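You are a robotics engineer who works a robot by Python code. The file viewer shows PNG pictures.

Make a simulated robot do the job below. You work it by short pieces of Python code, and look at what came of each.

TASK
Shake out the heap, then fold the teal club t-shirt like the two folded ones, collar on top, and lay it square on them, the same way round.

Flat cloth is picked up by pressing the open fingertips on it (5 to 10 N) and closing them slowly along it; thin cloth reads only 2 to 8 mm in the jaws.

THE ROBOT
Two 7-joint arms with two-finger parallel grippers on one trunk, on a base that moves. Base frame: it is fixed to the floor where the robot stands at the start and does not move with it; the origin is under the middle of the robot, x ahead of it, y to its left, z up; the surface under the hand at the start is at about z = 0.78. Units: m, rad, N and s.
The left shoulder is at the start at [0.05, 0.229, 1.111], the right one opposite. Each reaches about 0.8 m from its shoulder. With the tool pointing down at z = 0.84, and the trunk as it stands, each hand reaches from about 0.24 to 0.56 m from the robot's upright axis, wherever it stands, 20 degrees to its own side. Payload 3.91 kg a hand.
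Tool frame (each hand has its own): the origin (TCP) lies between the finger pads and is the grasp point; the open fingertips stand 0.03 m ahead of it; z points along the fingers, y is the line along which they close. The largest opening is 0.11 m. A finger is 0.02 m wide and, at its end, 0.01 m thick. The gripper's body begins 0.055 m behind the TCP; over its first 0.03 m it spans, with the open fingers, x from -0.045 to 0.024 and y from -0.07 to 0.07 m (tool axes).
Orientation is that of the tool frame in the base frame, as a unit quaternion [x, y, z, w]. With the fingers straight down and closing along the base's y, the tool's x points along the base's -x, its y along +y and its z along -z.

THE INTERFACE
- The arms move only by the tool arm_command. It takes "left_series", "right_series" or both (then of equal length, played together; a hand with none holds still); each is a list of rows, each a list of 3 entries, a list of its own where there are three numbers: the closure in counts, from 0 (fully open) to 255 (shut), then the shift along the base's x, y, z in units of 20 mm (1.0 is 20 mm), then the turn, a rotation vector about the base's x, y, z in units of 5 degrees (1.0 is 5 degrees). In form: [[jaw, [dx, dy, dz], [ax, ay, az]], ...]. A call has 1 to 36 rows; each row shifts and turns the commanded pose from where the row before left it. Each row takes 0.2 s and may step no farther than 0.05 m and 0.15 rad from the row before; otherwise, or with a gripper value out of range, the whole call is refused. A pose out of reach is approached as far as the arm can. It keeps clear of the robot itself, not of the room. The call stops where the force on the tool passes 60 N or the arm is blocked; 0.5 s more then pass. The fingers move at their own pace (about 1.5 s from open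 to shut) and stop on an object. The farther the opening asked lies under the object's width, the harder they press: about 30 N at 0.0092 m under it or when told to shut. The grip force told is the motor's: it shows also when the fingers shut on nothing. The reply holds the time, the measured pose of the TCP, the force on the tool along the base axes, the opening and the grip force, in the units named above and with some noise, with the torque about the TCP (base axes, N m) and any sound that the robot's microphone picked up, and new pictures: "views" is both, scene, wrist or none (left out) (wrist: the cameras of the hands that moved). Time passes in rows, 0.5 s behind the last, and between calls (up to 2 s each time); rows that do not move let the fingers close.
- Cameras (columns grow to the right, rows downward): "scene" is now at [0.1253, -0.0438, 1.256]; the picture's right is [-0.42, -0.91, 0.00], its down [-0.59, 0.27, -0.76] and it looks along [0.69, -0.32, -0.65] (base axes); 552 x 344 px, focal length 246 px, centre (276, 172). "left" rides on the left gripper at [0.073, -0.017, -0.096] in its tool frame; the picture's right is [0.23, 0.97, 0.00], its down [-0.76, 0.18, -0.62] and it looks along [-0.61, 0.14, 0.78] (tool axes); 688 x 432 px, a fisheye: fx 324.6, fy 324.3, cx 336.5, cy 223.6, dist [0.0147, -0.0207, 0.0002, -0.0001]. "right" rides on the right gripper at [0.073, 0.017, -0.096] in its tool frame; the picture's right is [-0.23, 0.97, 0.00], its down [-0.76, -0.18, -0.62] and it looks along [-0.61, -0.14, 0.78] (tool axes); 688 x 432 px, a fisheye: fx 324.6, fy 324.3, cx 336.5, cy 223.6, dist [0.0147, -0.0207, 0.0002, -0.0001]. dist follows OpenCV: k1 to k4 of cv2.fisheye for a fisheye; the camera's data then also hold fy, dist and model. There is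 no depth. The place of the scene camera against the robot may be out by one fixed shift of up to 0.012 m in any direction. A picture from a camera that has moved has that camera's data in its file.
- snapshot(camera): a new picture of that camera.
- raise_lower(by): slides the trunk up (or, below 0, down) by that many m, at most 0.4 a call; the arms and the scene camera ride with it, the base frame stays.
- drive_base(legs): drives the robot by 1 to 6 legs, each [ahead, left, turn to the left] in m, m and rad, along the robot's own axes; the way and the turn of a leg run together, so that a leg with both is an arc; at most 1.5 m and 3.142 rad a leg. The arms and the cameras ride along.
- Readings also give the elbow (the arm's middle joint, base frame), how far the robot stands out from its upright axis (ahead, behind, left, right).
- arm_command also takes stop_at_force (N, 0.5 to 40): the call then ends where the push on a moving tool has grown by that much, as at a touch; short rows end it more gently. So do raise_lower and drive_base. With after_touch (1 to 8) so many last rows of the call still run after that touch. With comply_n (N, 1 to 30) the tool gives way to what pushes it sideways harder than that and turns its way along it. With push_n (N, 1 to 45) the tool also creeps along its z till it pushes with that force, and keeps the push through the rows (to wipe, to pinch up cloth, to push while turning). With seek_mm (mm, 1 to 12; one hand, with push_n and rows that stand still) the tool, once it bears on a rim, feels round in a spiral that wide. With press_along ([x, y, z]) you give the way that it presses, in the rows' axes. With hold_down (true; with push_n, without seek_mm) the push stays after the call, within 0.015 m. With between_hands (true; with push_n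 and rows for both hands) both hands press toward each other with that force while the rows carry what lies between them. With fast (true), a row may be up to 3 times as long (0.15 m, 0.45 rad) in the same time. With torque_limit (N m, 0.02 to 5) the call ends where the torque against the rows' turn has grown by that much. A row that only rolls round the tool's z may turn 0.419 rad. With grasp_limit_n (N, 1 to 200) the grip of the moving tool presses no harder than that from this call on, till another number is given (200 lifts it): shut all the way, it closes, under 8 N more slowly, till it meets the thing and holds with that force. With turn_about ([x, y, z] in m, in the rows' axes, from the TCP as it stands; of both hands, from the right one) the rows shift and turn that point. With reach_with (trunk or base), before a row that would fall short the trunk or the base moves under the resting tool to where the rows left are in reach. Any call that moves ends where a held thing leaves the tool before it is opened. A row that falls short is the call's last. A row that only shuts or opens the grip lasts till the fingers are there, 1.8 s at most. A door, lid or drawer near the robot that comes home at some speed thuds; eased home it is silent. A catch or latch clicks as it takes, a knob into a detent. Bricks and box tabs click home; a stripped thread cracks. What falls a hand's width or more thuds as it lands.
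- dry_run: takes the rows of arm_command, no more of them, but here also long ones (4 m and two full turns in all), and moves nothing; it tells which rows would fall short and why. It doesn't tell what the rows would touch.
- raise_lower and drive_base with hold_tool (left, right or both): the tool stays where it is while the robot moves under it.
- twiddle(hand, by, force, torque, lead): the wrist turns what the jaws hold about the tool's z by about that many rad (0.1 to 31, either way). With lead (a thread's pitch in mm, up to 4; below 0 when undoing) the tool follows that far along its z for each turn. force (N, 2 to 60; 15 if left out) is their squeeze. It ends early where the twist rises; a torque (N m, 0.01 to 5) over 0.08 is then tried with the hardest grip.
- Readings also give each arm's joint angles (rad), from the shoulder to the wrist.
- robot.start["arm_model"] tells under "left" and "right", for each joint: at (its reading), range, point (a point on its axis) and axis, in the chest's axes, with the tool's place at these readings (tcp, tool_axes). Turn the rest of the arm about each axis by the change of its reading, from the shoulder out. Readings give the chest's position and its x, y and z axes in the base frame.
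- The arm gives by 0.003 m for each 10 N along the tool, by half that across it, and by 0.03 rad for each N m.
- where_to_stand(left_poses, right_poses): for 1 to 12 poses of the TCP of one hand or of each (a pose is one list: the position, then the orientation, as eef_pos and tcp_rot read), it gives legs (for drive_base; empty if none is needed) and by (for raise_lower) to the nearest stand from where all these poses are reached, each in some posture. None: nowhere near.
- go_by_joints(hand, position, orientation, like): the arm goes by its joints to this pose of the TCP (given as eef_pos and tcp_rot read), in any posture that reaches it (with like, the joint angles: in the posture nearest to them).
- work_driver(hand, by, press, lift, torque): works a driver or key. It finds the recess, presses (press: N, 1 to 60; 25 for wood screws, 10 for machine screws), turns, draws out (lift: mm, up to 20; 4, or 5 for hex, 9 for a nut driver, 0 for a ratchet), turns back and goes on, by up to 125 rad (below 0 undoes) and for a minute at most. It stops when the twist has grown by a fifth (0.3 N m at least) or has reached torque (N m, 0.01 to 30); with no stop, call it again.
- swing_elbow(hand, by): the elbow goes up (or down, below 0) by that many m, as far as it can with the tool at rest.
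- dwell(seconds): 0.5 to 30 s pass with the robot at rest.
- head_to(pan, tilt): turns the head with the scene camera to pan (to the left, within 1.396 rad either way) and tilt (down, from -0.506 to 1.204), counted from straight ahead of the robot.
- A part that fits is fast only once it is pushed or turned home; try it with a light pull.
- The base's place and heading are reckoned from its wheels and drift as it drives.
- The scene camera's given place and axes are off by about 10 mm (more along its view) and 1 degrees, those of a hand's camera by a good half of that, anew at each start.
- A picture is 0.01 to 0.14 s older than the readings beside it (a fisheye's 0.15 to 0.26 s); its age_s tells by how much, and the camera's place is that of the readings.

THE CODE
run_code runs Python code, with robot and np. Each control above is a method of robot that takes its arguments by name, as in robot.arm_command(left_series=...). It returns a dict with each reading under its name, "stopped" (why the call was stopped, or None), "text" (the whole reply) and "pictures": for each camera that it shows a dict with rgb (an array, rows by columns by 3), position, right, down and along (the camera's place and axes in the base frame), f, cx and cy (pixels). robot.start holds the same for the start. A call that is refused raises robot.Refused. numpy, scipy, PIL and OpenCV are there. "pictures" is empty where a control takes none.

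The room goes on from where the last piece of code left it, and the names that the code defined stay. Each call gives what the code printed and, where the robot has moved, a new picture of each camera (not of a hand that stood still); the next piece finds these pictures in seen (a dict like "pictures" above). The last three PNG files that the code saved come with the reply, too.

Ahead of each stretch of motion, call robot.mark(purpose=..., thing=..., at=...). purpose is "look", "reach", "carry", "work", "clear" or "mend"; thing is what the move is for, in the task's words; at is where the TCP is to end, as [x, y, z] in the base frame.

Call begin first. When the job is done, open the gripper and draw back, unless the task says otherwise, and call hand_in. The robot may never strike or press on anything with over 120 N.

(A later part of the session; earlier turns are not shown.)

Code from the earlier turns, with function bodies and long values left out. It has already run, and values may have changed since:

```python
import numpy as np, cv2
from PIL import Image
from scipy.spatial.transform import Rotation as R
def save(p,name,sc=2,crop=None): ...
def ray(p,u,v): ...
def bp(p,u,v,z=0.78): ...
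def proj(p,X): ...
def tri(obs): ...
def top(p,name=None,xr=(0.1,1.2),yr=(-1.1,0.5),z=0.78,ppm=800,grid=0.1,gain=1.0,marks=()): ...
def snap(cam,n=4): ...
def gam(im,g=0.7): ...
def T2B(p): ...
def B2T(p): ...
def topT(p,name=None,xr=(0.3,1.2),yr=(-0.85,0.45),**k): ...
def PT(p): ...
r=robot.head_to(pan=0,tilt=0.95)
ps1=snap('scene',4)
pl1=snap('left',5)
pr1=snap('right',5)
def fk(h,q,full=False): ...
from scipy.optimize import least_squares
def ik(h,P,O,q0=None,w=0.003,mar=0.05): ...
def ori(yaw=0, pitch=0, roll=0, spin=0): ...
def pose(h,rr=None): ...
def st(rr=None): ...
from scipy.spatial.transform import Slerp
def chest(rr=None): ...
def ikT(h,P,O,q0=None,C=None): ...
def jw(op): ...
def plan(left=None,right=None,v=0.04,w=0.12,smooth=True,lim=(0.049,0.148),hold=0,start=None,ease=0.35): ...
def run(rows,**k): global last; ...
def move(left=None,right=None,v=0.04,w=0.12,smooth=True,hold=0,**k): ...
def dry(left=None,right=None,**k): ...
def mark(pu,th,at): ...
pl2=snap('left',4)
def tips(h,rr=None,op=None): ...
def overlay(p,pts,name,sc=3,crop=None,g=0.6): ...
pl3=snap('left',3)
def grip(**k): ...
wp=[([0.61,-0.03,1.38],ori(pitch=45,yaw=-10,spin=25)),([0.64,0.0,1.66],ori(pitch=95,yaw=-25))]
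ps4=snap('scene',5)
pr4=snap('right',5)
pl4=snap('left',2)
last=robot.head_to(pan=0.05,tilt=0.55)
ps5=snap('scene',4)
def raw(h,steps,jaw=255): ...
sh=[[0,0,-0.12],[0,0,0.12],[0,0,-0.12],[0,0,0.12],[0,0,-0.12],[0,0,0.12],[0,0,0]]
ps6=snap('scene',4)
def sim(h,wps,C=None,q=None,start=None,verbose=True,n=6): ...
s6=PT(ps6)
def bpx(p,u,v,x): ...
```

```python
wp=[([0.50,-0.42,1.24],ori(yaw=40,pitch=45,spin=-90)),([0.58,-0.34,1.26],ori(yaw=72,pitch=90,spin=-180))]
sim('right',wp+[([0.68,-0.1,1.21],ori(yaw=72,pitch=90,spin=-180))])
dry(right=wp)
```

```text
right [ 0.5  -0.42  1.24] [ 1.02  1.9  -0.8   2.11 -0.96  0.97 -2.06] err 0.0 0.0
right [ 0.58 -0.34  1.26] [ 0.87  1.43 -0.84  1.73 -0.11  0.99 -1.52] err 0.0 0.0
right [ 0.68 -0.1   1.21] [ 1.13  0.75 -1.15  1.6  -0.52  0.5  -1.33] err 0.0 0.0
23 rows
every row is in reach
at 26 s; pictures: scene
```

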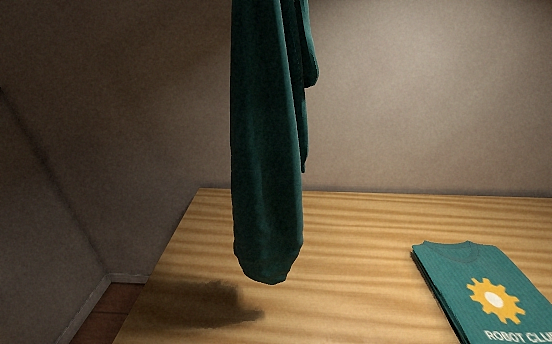

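```python
wp=[([0.50,-0.42,1.25],ori(yaw=40,pitch=45,spin=-90)),([0.59,-0.34,1.30],ori(yaw=76,pitch=92,spin=-180))]
mark('reach',"the t-shirt's other corner",[0.67,-0.07,1.21])
move(right=wp,w=0.14); st()
pr7=snap('right',4); ps7=snap('scene',4); r7=last
save(gam(pr7['rgb'],0.6),'a.png',3,(150,0,550,340)); save(gam(ps7['rgb'],0.5),'b.png',3)
```

```text
t 31.2 stopped None chest [ 0.121 -0.048  1.277]
left [6.3960e-01 2.0000e-04 1.6605e+00] z [ 0.9  -0.42  0.09] y [0.42 0.91 0.  ] F [-1.3 -0.  -1.5] open 0.0029 grip 30.1 q [ 2.55  0.5  -1.7   1.46 -1.92  0.7  -2.11] elb [0.33 0.31 1.51]
right [ 0.5899 -0.3406  1.3   ] z [0.24 0.97 0.03] y [ 0.97 -0.24  0.  ] F [ 0.3  0.5 -0.4] open 0.11 grip 0.1 q [ 0.88  1.31 -0.68  1.63 -0.23  1.1  -1.34] elb [ 0.25 -0.57  1.23]
at 31 s; pictures: scene, right, a.png, b.png
```

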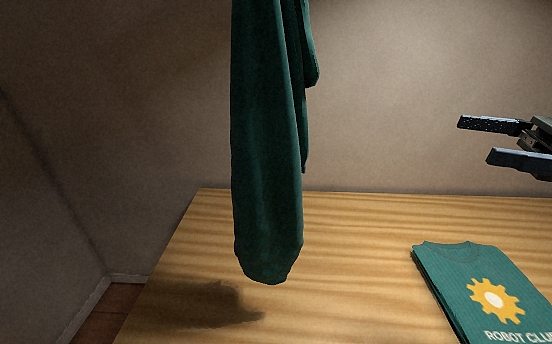

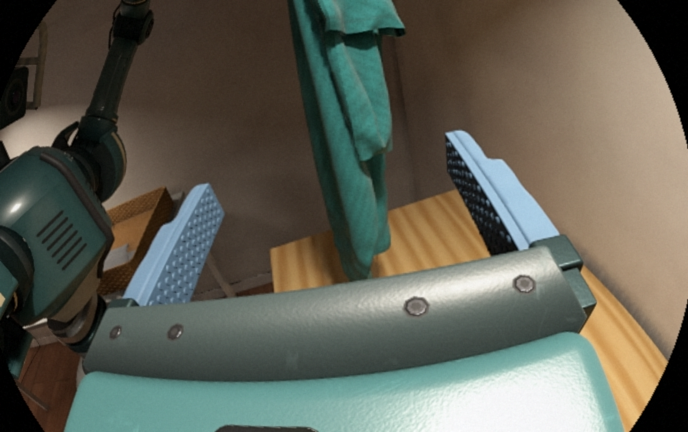

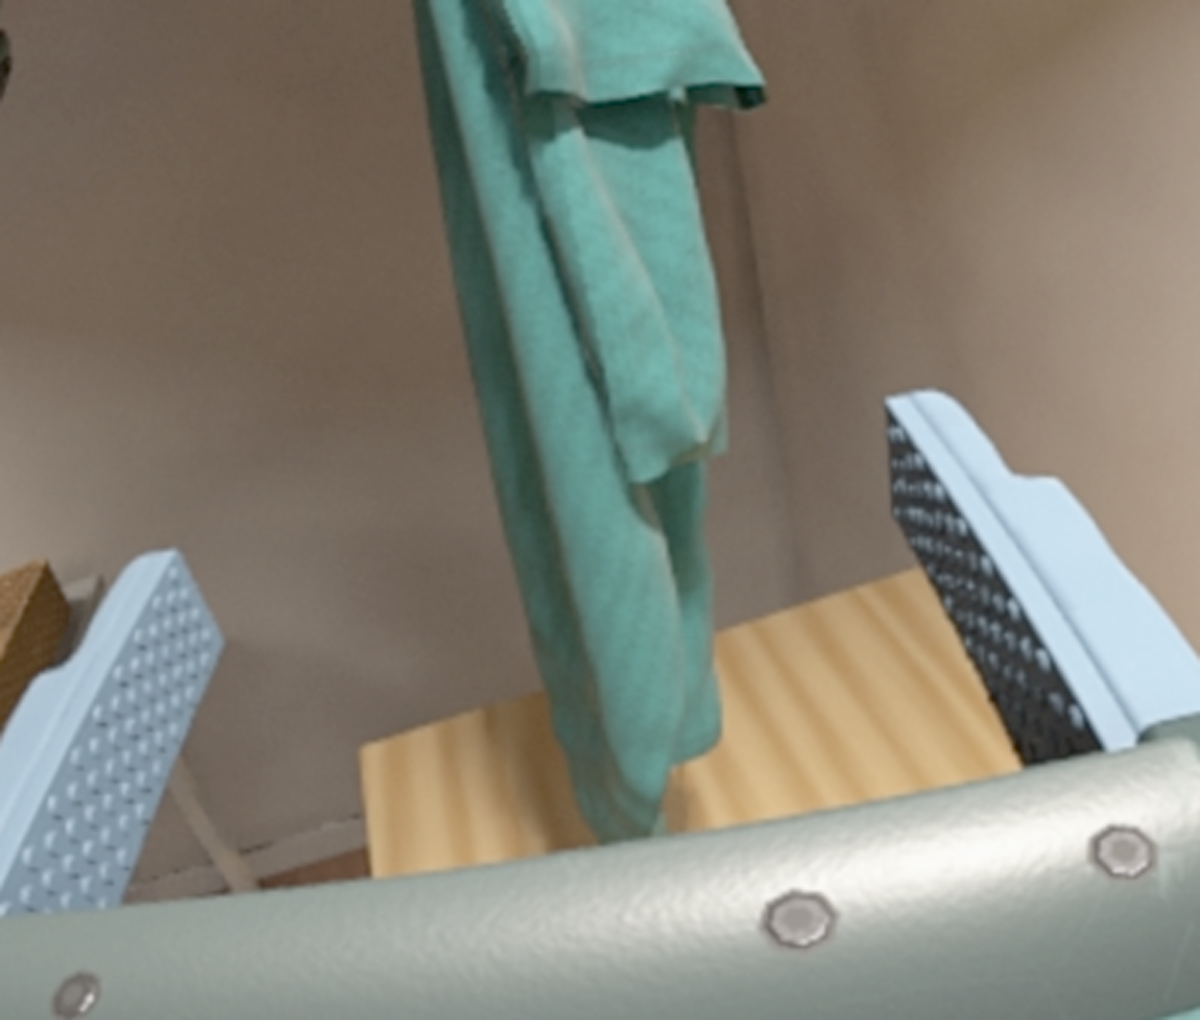

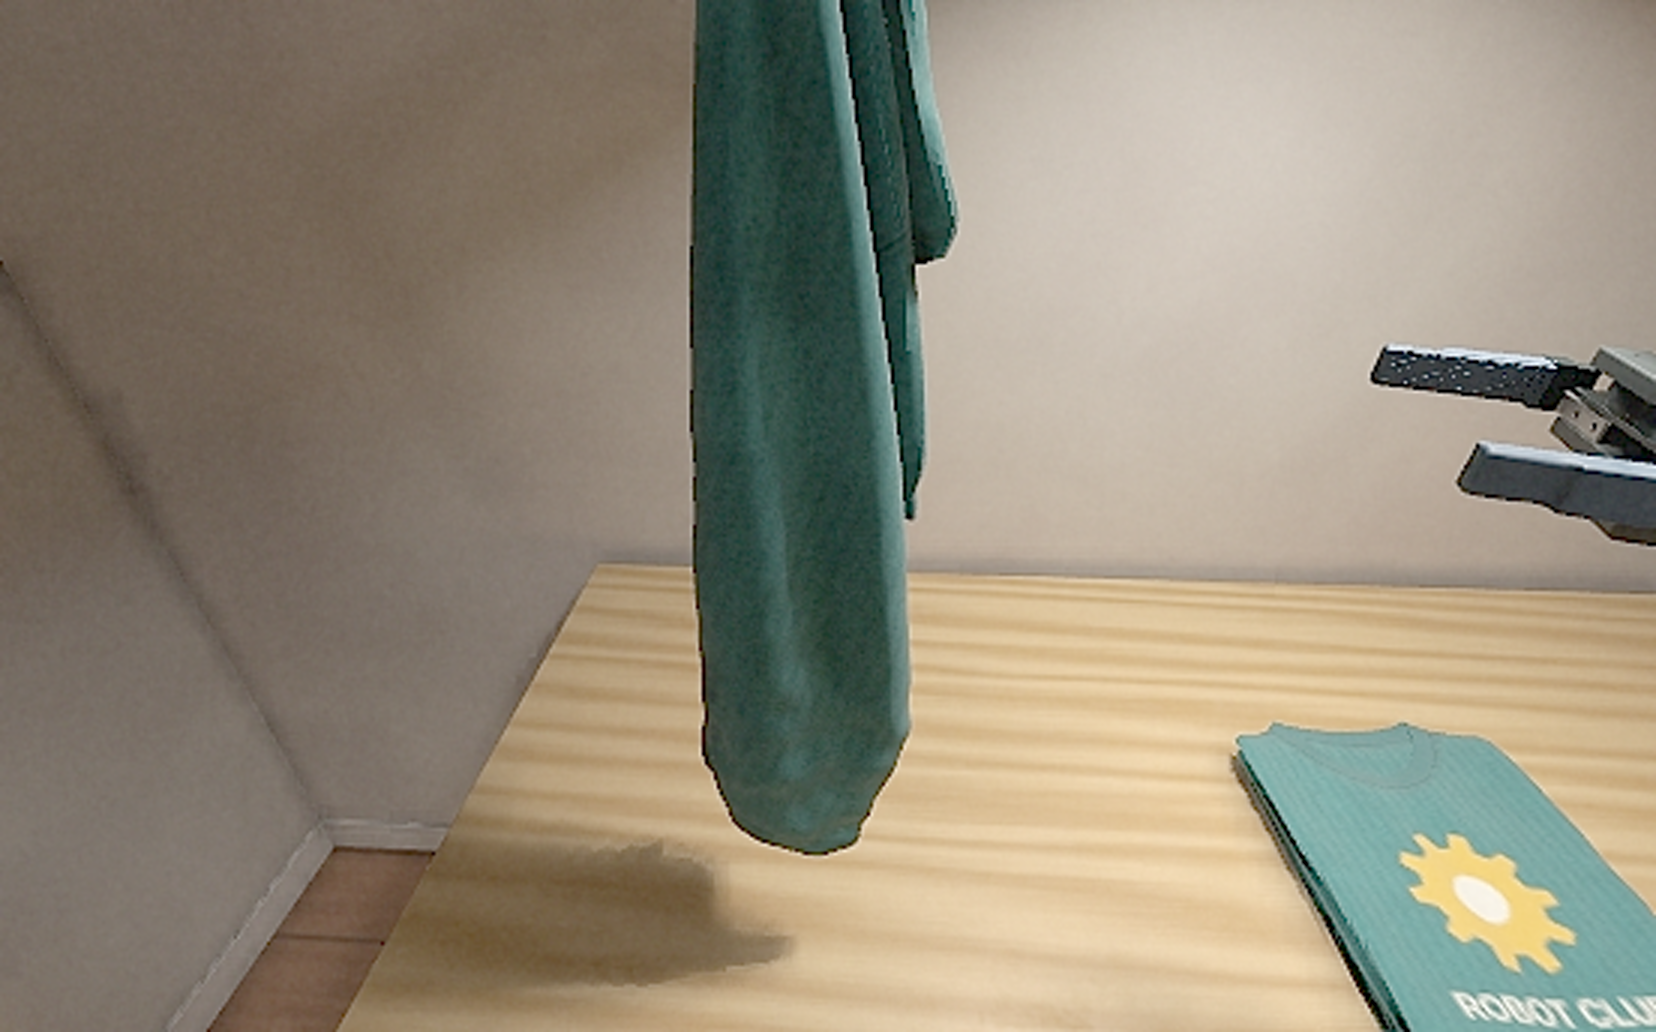

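```python
mark('look','the t-shirt',pose('right')[0])
last=robot.head_to(pan=0.0,tilt=0.0)
ps8=snap('scene',6); r8=last
save(gam(ps8['rgb'],0.45),'a.png',4,(170,0,370,344))
save(gam(pr7['rgb'],0.9),'b.png',6,(270,0,430,200))
```

```text
at 33 s; pictures: scene, a.png, b.png
```

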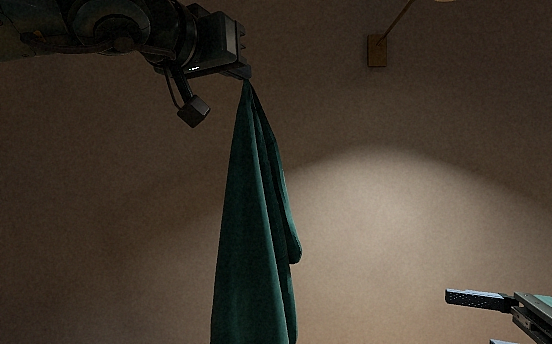

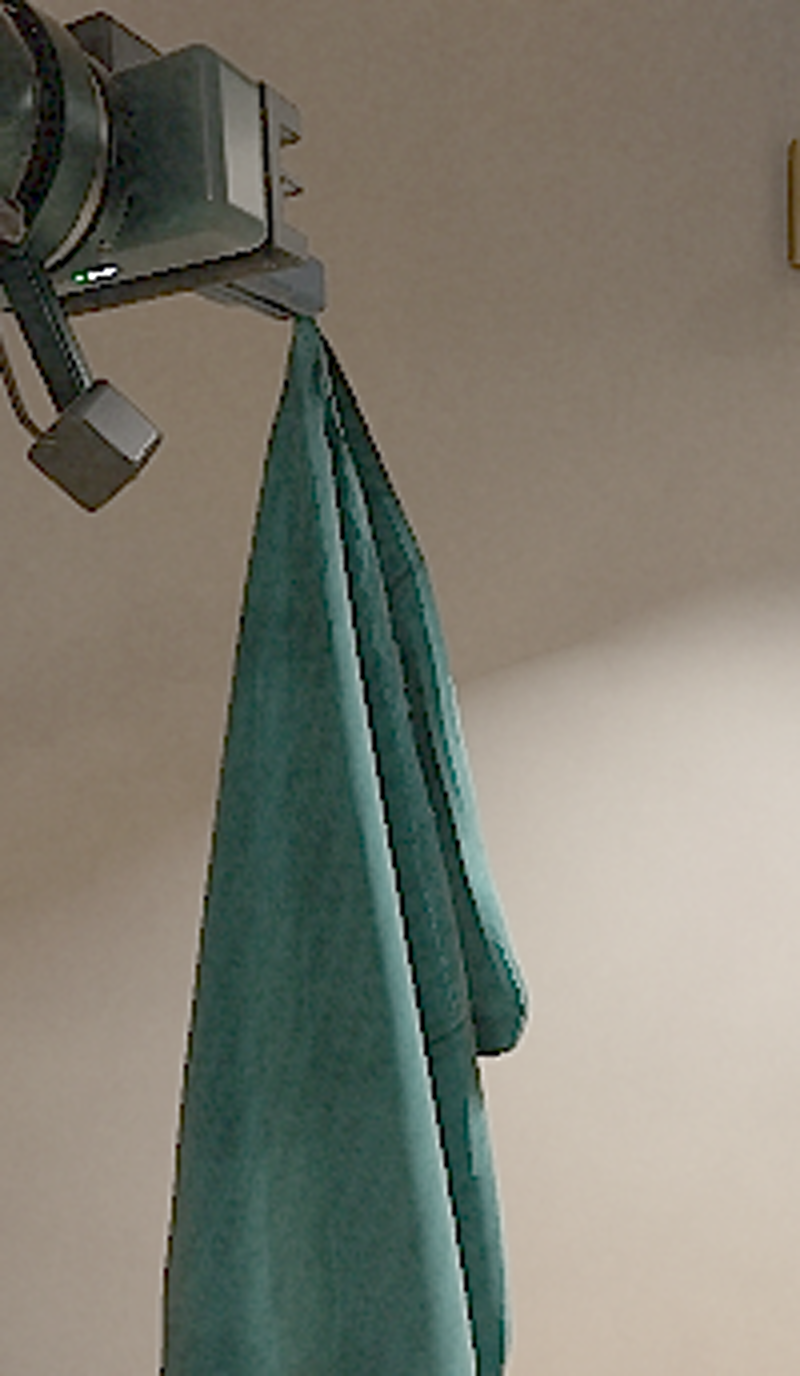

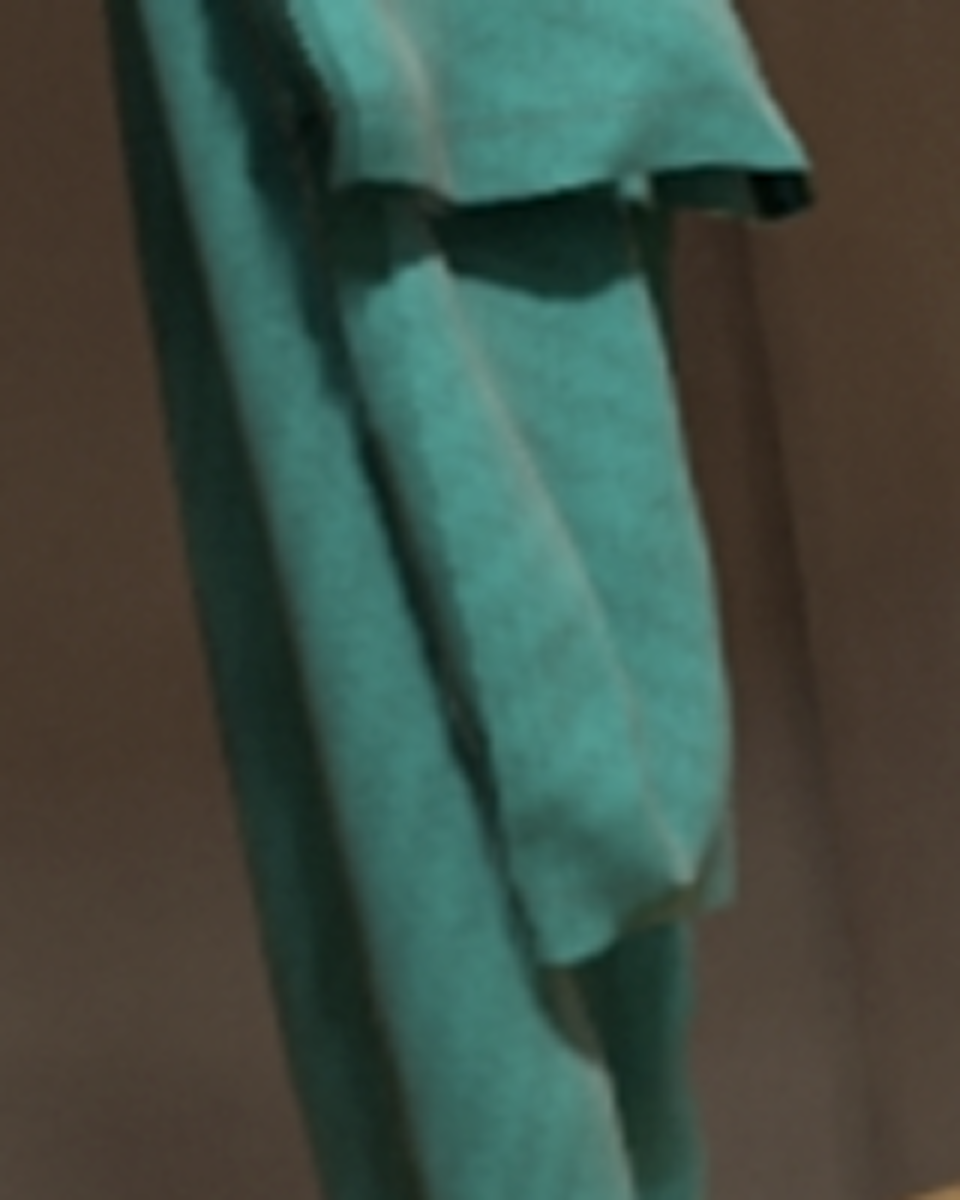

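```python
s8=PT(ps8); r7T=PT(pr7)
print(tri([(s8,290,264),(r7T,327,31)]), tri([(s8,301,255),(r7T,404,30)]))
wp=[([0.565,-0.21,1.45],ori(yaw=52,pitch=92,spin=-180),jw(0.06))]
sim('right',wp+[([0.66,-0.06,1.42],ori(yaw=30,pitch=90,spin=-180))][:0])
mark('reach',"the t-shirt's sleeve",[0.66,-0.06,1.42])
move(right=wp); st()
pr9=snap('right',5); ps9=snap('scene',4); r9=last
save(gam(pr9['rgb'],0.7),'a.png',4,(200,0,500,300))
```

```text
(array([ 0.65755495, -0.06860162,  1.35627041]), [np.float64(0.0013939834201315137), np.float64(0.0013939834201308866)]) (array([ 0.7371572 , -0.09383418,  1.34256079]), [np.float64(0.0025211113156518123), np.float64(0.002521111315652007)])
Traceback (most recent call last):
  File "code20", line 5, in <module>
    sim('right',wp+[([0.66,-0.06,1.42],ori(yaw=30,pitch=90,spin=-180))][:0])
    ~~~^^^^^^^^^^^^^^^^^^^^^^^^^^^^^^^^^^^^^^^^^^^^^^^^^^^^^^^^^^^^^^^^^^^^^
  File "code16", line 4, in sim
    for P,O in wps:
        ^^^
ValueError: too many values to unpack (expected 2)
at 33 s; pictures: none, as the robot has not moved
```

```python
sim('right',[w_[:2] for w_ in wp])
mark('reach',"the t-shirt's sleeve",[0.66,-0.06,1.42])
move(right=wp); st()
pr9=snap('right',5); ps9=snap('scene',4); r9=last
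save(gam(pr9['rgb'],0.7),'a.png',4,(200,0,500,300))
```

```text
right [ 0.56 -0.21  1.45] [ 1.6   1.24 -0.98  2.12 -1.37  0.48  0.14] err 0.0 0.0
t 34.3 stopped None chest [ 0.121 -0.048  1.277]
left [ 6.3980e-01 -3.0000e-04  1.6607e+00] z [ 0.9  -0.42  0.09] y [0.43 0.91 0.  ] F [-1.2 -0.1 -1.8] open 0.0029 grip 29.8 q [ 2.55  0.5  -1.7   1.46 -1.92  0.7  -2.11] elb [0.33 0.31 1.51]
right [ 0.564  -0.21    1.4511] z [0.62 0.79 0.04] y [ 0.79 -0.62 -0.  ] F [ 0.4  0.5 -0.4] open 0.0601 grip 0.0 q [ 1.64  1.25 -1.02  2.13 -1.36  0.46  0.15] elb [ 0.29 -0.56  1.29]
at 35 s; pictures: scene, right, a.png
```

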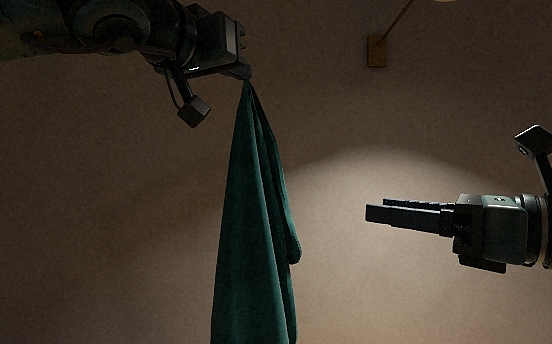

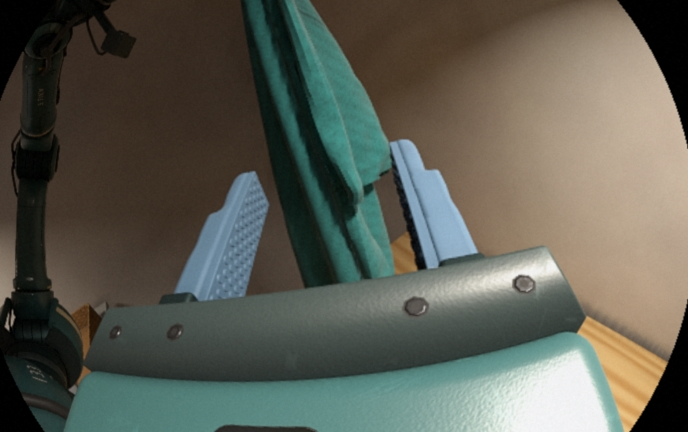

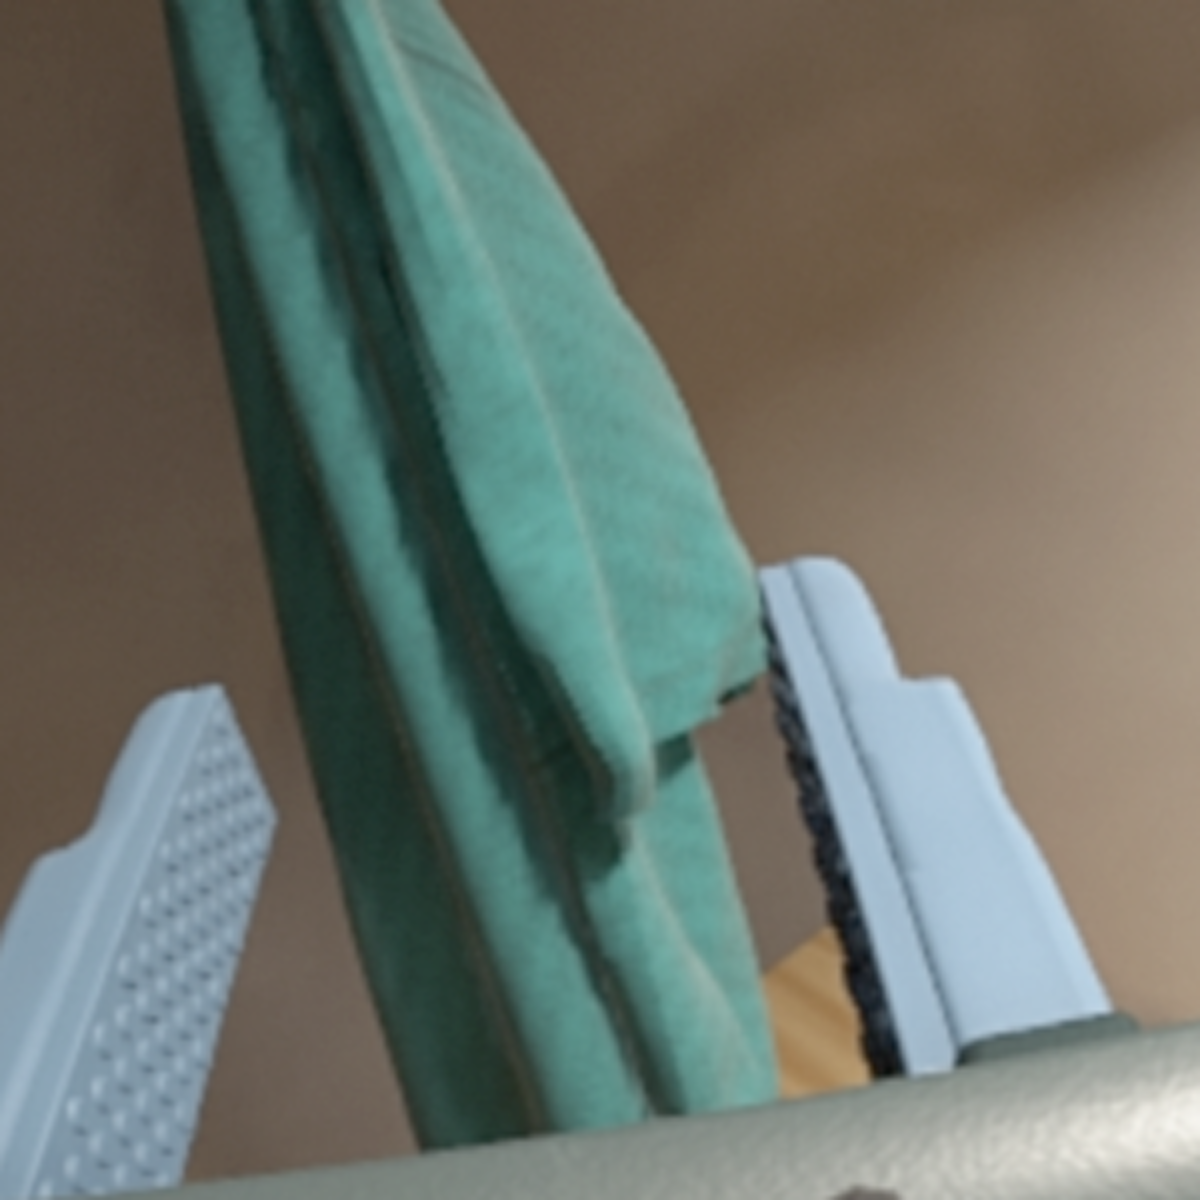

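```python
def crops(items,name,sc=8,half=22):
    ims=[]
    for p,u,v in items:
        im=gam(p['rgb'],0.6); im=cv2.copyMakeBorder(im,half,half,half,half,cv2.BORDER_CONSTANT)
        u=int(u);v=int(v)
        c=cv2.resize(im[v:v+2*half+1,u:u+2*half+1],None,fx=sc,fy=sc,interpolation=cv2.INTER_CUBIC)
        m=int((half+.5)*sc)
        for k in range(-20,21,5):
            cv2.circle(c,(m+k*sc,m),1 if k else 2,(255,0,0),-1); cv2.circle(c,(m,m+k*sc),1,(255,0,0),-1)
        cv2.putText(c,f'{u},{v}',(3,14),0,0.5,(255,255,0),1); ims.append(c)
    while len(ims)%4: ims.append(np.zeros_like(ims[0]))
    Image.fromarray(np.vstack([np.hstack(ims[i:i+4]) for i in range(0,len(ims),4)])).save(name)
crops([(pl1,204,145),(pl1,465,202),(pr1,215,198),(pr1,447,152),(ps7,459,121),(ps7,489,156),(ps9,367,213),(ps8,247,75),(ps4,110,257),(ps4,181,78),(ps4,461,169),(ps7,199,188)],'a.png')
crops([(pr4,271,203),(pr4,37,170),(pr4,662,38),(pr7,270,248),(pl4,511,223),(pl3,340,170),(pl2,546,280),(ps7,493,299),(pr1,253,264),(pl1,25,121),(ps1,503,129),(pl1,624,103)],'b.png')
```

```text
at 35 s; pictures: a.png, b.png
```

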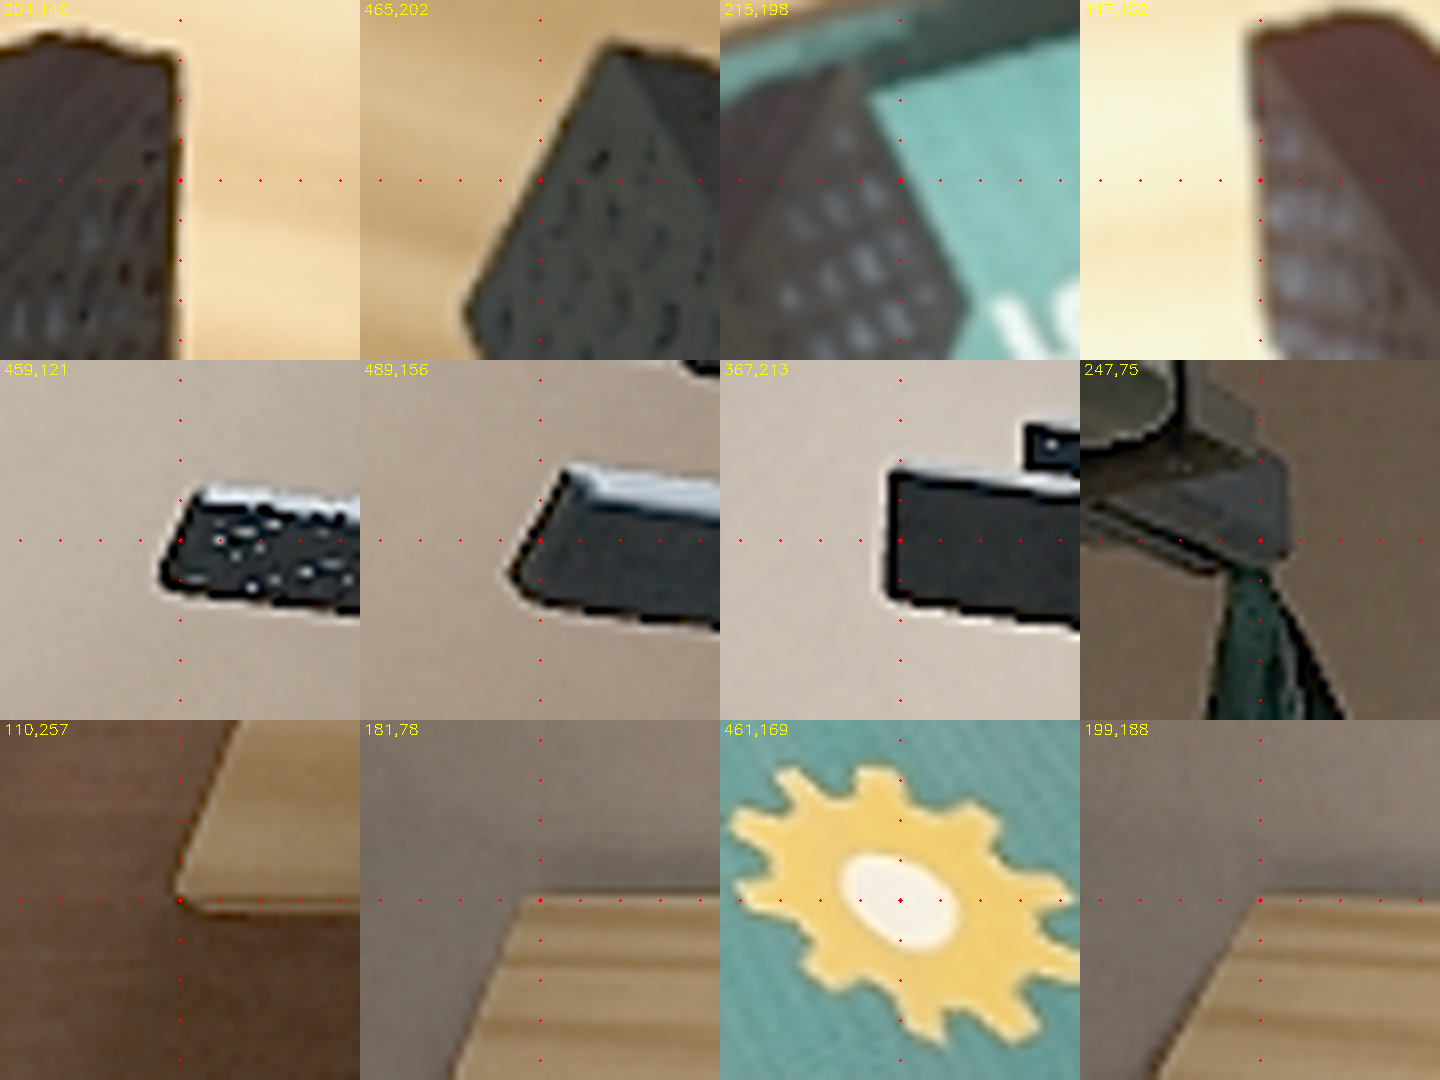

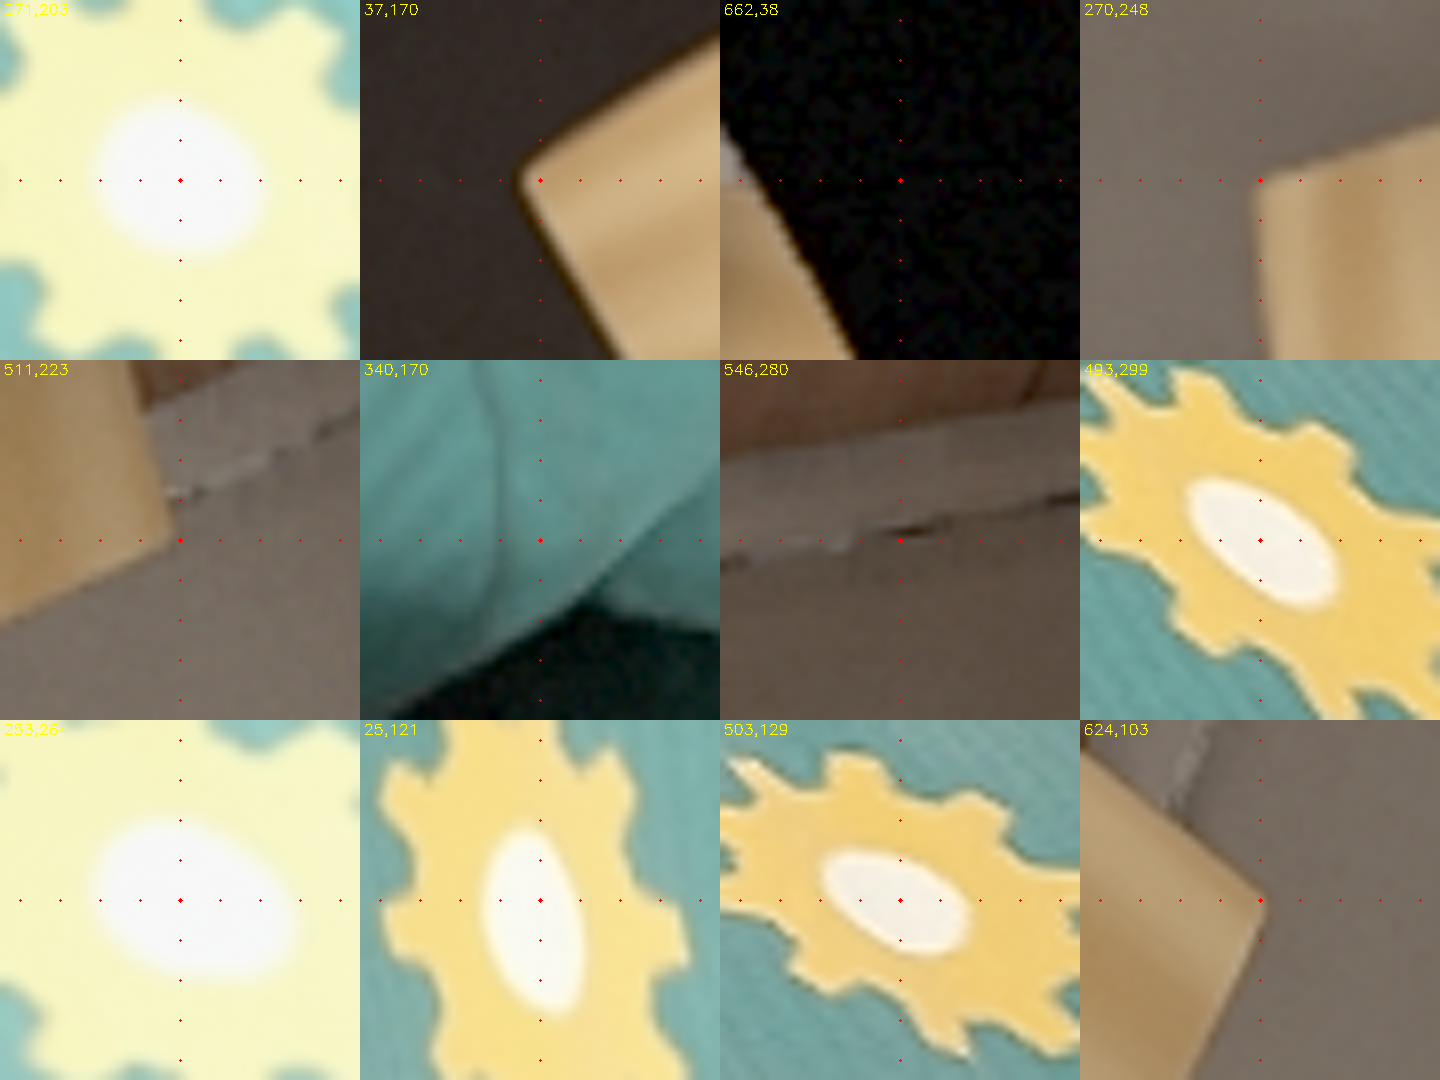

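```python
CAL={c:np.zeros(6) for c in('scene','left','right')}
def CT(p,cam,cal=None):
    x=(cal or CAL)[cam]; q=PT(p); M=np.stack([q['right'],q['down'],q['along']],1)
    q['position']=q['position']+M@x[:3]; M=M@R.from_rotvec(x[3:]).as_matrix()
    q['right'],q['down'],q['along']=M.T
    return q
def tp(h,rr,x,y,z=0.03):
    P,O=pose(h,rr); return P+O@np.array([x,y,z])
known=[ # cam, pic, 3d, uv, sigma
 ('left',pl1,tp('left',r,.01,-.055),(204,130),2),('left',pl1,tp('left',r,.01,.055),(473,185),2),('left',pl1,tp('left',r,-.01,.055),(456,219),2),
 ('right',pr1,tp('right',r,.01,-.055),(209,184),2),('right',pr1,tp('right',r,-.01,-.055),(224,213.5),2),('right',pr1,tp('right',r,.01,.055),(445.5,134),2),('right',pr1,tp('right',r,-.01,.055),(448,172),2),
 ('scene',ps7,tp('right',r7,0,.055),(458.7,121),1.5),('scene',ps7,tp('right',r7,0,-.056),(488.3,154),1.5),('scene',ps9,tp('right',r9,0,-.034),(365.3,212.3),1.5),
 ('scene',ps1,tp('left',r,.01,.06),(262,64.5),1.5),('scene',ps1,tp('left',r,.01,-.06),(360.5,63.7),1.5),
 ('scene',ps8,tp('left',r8,.01,-.006),(250.3,77.5),1.5)]
feat={'nl':[('left',pl1,(624.5,103.5)),('scene',ps1,(64,231)),('scene',ps4,(109.5,256.3)),('right',pr7,(269.3,249)),('left',pl4,(510.3,223))],
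 'fl':[('scene',ps1,(165,38.5)),('scene',ps4,(179.3,77.3)),('scene',ps7,(198.8,187.3))],
 'gear':[('scene',ps4,(461,169.2)),('scene',ps7,(493.3,299.5)),('scene',ps1,(502.4,129.2)),('right',pr4,(271,202.7)),('right',pr1,(254.6,263.8)),('left',pl1,(24.2,123.5))],
 'hp':[('left',pl1,(378,56)),('left',pl2,(380.5,124)),('scene',ps1,(274.5,188)),('right',pr1,(597,112))]}
names=list(feat)
def unpack(x): return {c:x[6*i:6*i+6] for i,c in enumerate(('scene','left','right'))}, {n:x[18+3*i:21+3*i] for i,n in enumerate(names)}
def res(x):
    cal,F=unpack(x); e=[]
    for c,p,X,uv,s in known: e+=list((proj(CT(p,c,cal),X)-uv)/s)
    for n in names:
        for c,p,uv in feat[n]: e+=list((proj(CT(p,c,cal),F[n])-uv)/1.0)
    for c in cal:
        k=1 if c=='scene' else .6
        e+=list(cal[c][:3]/(0.012*k))+list(cal[c][3:]/(0.0175*k))
    e+=[(F['nl'][2]-F['fl'][2])/0.002,(F['hp'][2]-F['nl'][2]-0.004)/0.004,(F['nl'][2]-0.78)/0.015]
    return np.array(e)
x0=np.r_[np.zeros(18),[.42,.36,.78],[1.17,.36,.78],[.66,-.6,.81],[.52,-.05,.78]]
sol=least_squares(res,x0,loss='soft_l1'); CAL,F=unpack(sol.x)
print({c:(v[:3].round(4),np.degrees(v[3:]).round(2)) for c,v in CAL.items()}); print({n:v.round(4) for n,v in F.items()}); print(res(sol.x).round(1))
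```

```text
{'scene': (array([ 0.0163, -0.0011, -0.0038]), array([-0.24, -0.47,  0.3 ])), 'left': (array([-0.0028, -0.0021,  0.0192]), array([-0.27,  0.24, -0.02])), 'right': (array([0.0053, 0.0011, 0.0012]), array([-0.31,  0.06, -0.21]))}
{'nl': array([0.4233, 0.3646, 0.7723]), 'fl': array([1.1888, 0.3651, 0.7722]), 'gear': array([ 0.6696, -0.607 ,  0.805 ]), 'hp': array([ 0.5203, -0.0576,  0.7754])}
[ 0.2 -1.   0.1 -0.4 -1.   0.8 -0.5 -0.5  0.4  1.   0.2 -0.5  0.   0.3
 -0.2  0.9 -1.3 -0.3 -0.4  1.7  1.1 -1.4  0.5 -1.3  0.1  1.7  0.2 -0.4
 -0.6  0.1  0.4 -0.4  1.   0.1 -0.1 -0.2 -0.2 -0.1 -0.  -0.   0.3  0.1
 -0.  -0.5  0.1  0.6 -0.3 -0.5  0.  -0.2 -0.2  0.   0.   0.  -0.1  0.2
  0.3  0.5  0.9  0.2 -0.8  0.2  1.4 -0.1 -0.3 -0.2 -0.5  0.3 -0.4 -0.3
  2.7 -0.5  0.4 -0.   0.7  0.2  0.2 -0.5  0.1 -0.4  0.  -0.2 -0.5]
at 35 s; pictures: none, as the robot has not moved
```

```python
a7=CT(pr7,'right');a9=CT(pr9,'right');s9=CT(ps9,'scene');s7=CT(ps7,'scene')
print('cuff ridge',tri([(a9,361,198),(a7,343,32)]))
print('cuff near corner',tri([(a9,353,206),(a7,326,31)]))
print('cuff far corner',tri([(a9,389,171),(a7,404,28)]))
print('B seam',tri([(a9,335,189),(s9,286,256)]))
# epipolar candidates: points of a9 drawn as rays into the scene picture
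im=cv2.resize(gam(ps9['rgb'],0.45)[70:300,220:320],None,fx=6,fy=6,interpolation=cv2.INTER_CUBIC)
for (u,v),col in(((310,100),(255,0,0)),((335,100),(255,255,0)),((302,100),(0,0,255)),((292,40),(255,0,0)),((311,40),(255,255,0)),((326,150),(255,0,0)),((351,150),(255,255,0))):
    d=ray(a9,u,v); out=[]
    for t in np.arange(0.2,0.33,0.02):
        X=a9['position']+t*d; w=proj(s9,X); cv2.circle(im,(int((w[0]-220+.5)*6),int((w[1]-70+.5)*6)),2,col,-1); out.append(X.round(3).tolist())
    print((u,v),out)
Image.fromarray(im).save('a.png')
```

```text
cuff ridge (array([ 0.67599097, -0.07510277,  1.34480048]), [np.float64(0.0009229123330001969), np.float64(0.0009229123330002478)])
cuff near corner (array([ 0.65602443, -0.08756265,  1.35119246]), [np.float64(0.00019637106135333862), np.float64(0.0001963710613534962)])
cuff far corner (array([ 0.75888666, -0.03672289,  1.32938443]), [np.float64(0.007927235517674183), np.float64(0.007927235517674136)])
B seam (array([ 0.64926049, -0.07503329,  1.37039676]), [np.float64(0.0009273889540566743), np.float64(0.0009273889540567358)])
(310, 100) [[0.617, -0.131, 1.471], [0.626, -0.114, 1.466], [0.636, -0.098, 1.462], [0.646, -0.081, 1.457], [0.655, -0.064, 1.452], [0.665, -0.047, 1.448], [0.674, -0.03, 1.443]]
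(335, 100) [[0.629, -0.14, 1.467], [0.639, -0.124, 1.462], [0.65, -0.108, 1.457], [0.661, -0.092, 1.452], [0.672, -0.075, 1.447], [0.683, -0.059, 1.442], [0.693, -0.043, 1.437]]
(302, 100) [[0.613, -0.129, 1.472], [0.622, -0.112, 1.468], [0.631, -0.095, 1.463], [0.641, -0.077, 1.459], [0.65, -0.06, 1.454], [0.659, -0.043, 1.45], [0.668, -0.026, 1.445]]
(292, 40) [[0.619, -0.127, 1.509], [0.629, -0.109, 1.508], [0.638, -0.092, 1.507], [0.648, -0.074, 1.506], [0.658, -0.057, 1.506], [0.668, -0.039, 1.505], [0.678, -0.022, 1.504]]
(311, 40) [[0.628, -0.132, 1.506], [0.639, -0.115, 1.505], [0.649, -0.098, 1.504], [0.66, -0.082, 1.503], [0.671, -0.065, 1.501], [0.681, -0.048, 1.5], [0.692, -0.031, 1.499]]
(326, 150) [[0.613, -0.141, 1.44], [0.622, -0.125, 1.432], [0.631, -0.109, 1.425], [0.641, -0.093, 1.417], [0.65, -0.077, 1.409], [0.659, -0.061, 1.402], [0.668, -0.045, 1.394]]
(351, 150) [[0.625, -0.15, 1.437], [0.635, -0.135, 1.429], [0.646, -0.12, 1.421], [0.656, -0.104, 1.413], [0.666, -0.089, 1.405], [0.677, -0.074, 1.397], [0.687, -0.059, 1.389]]
at 35 s; pictures: a.png
```

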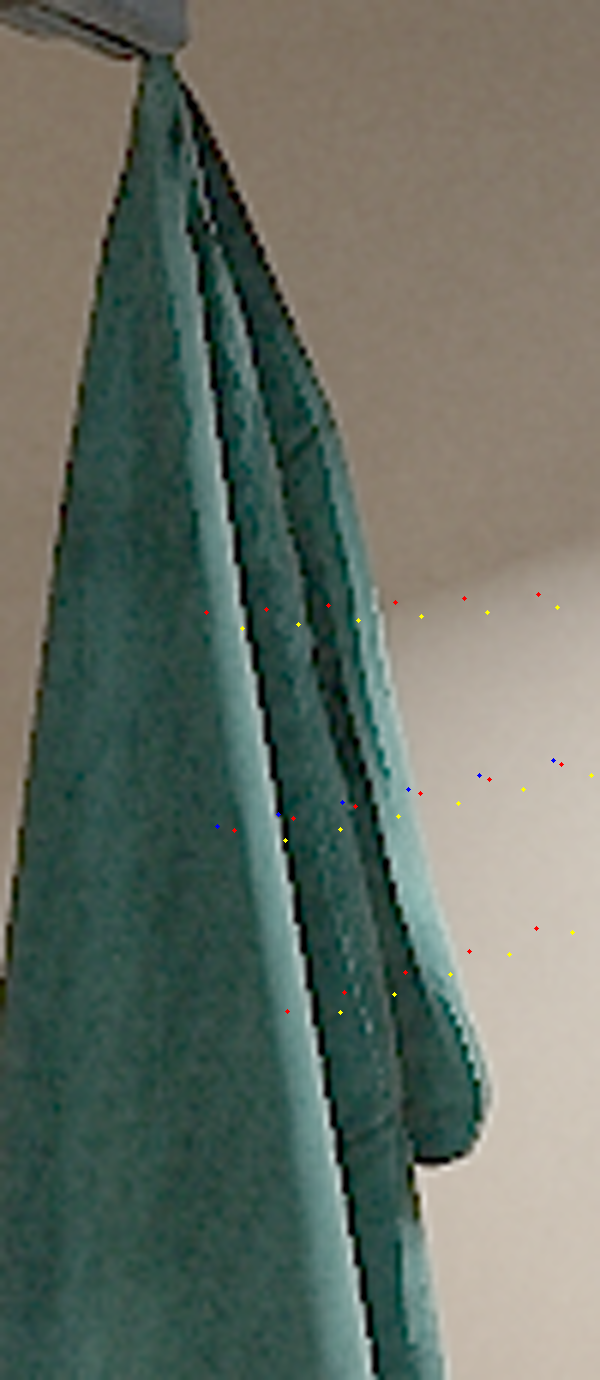

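```python
Og=ori(yaw=35,pitch=90,spin=-180); dz=Og[:,2]
tipc=np.array([0.671,-0.073,1.47])
move(right=[(tipc-0.08*dz,Og,jw(0.035))]); st()
pr10=snap('right',5); ps10=snap('scene',4); r10=last
a10=CT(pr10,'right'); s10=CT(ps10,'scene')
pts=np.array([tipc+Og@np.array([x,y,0]) for x in(-.01,.01) for y in(-0.0175,0.0175)])
overlay(a10,pts,'a.png',4,(200,0,480,260),0.7); overlay(s10,pts,'b.png',6,(220,120,400,290),0.45)
```

```text
t 35.7 stopped None chest [ 0.121 -0.048  1.276]
left [6.3980e-01 4.0000e-04 1.6606e+00] z [ 0.9  -0.42  0.09] y [0.42 0.91 0.  ] F [-1.3  0.1 -1.5] open 0.0029 grip 30.4 q [ 2.55  0.49 -1.7   1.45 -1.92  0.7  -2.11] elb [0.33 0.31 1.51]
right [ 0.6056 -0.1184  1.47  ] z [ 0.82  0.57 -0.  ] y [ 0.57 -0.82 -0.  ] F [ 0.1  0.3 -0.3] open 0.035 grip 0.1 q [ 1.83  0.82 -1.16  2.09 -2.28  0.88  1.03] elb [ 0.39 -0.49  1.34]
at 37 s; pictures: scene, right, a.png, b.png
```

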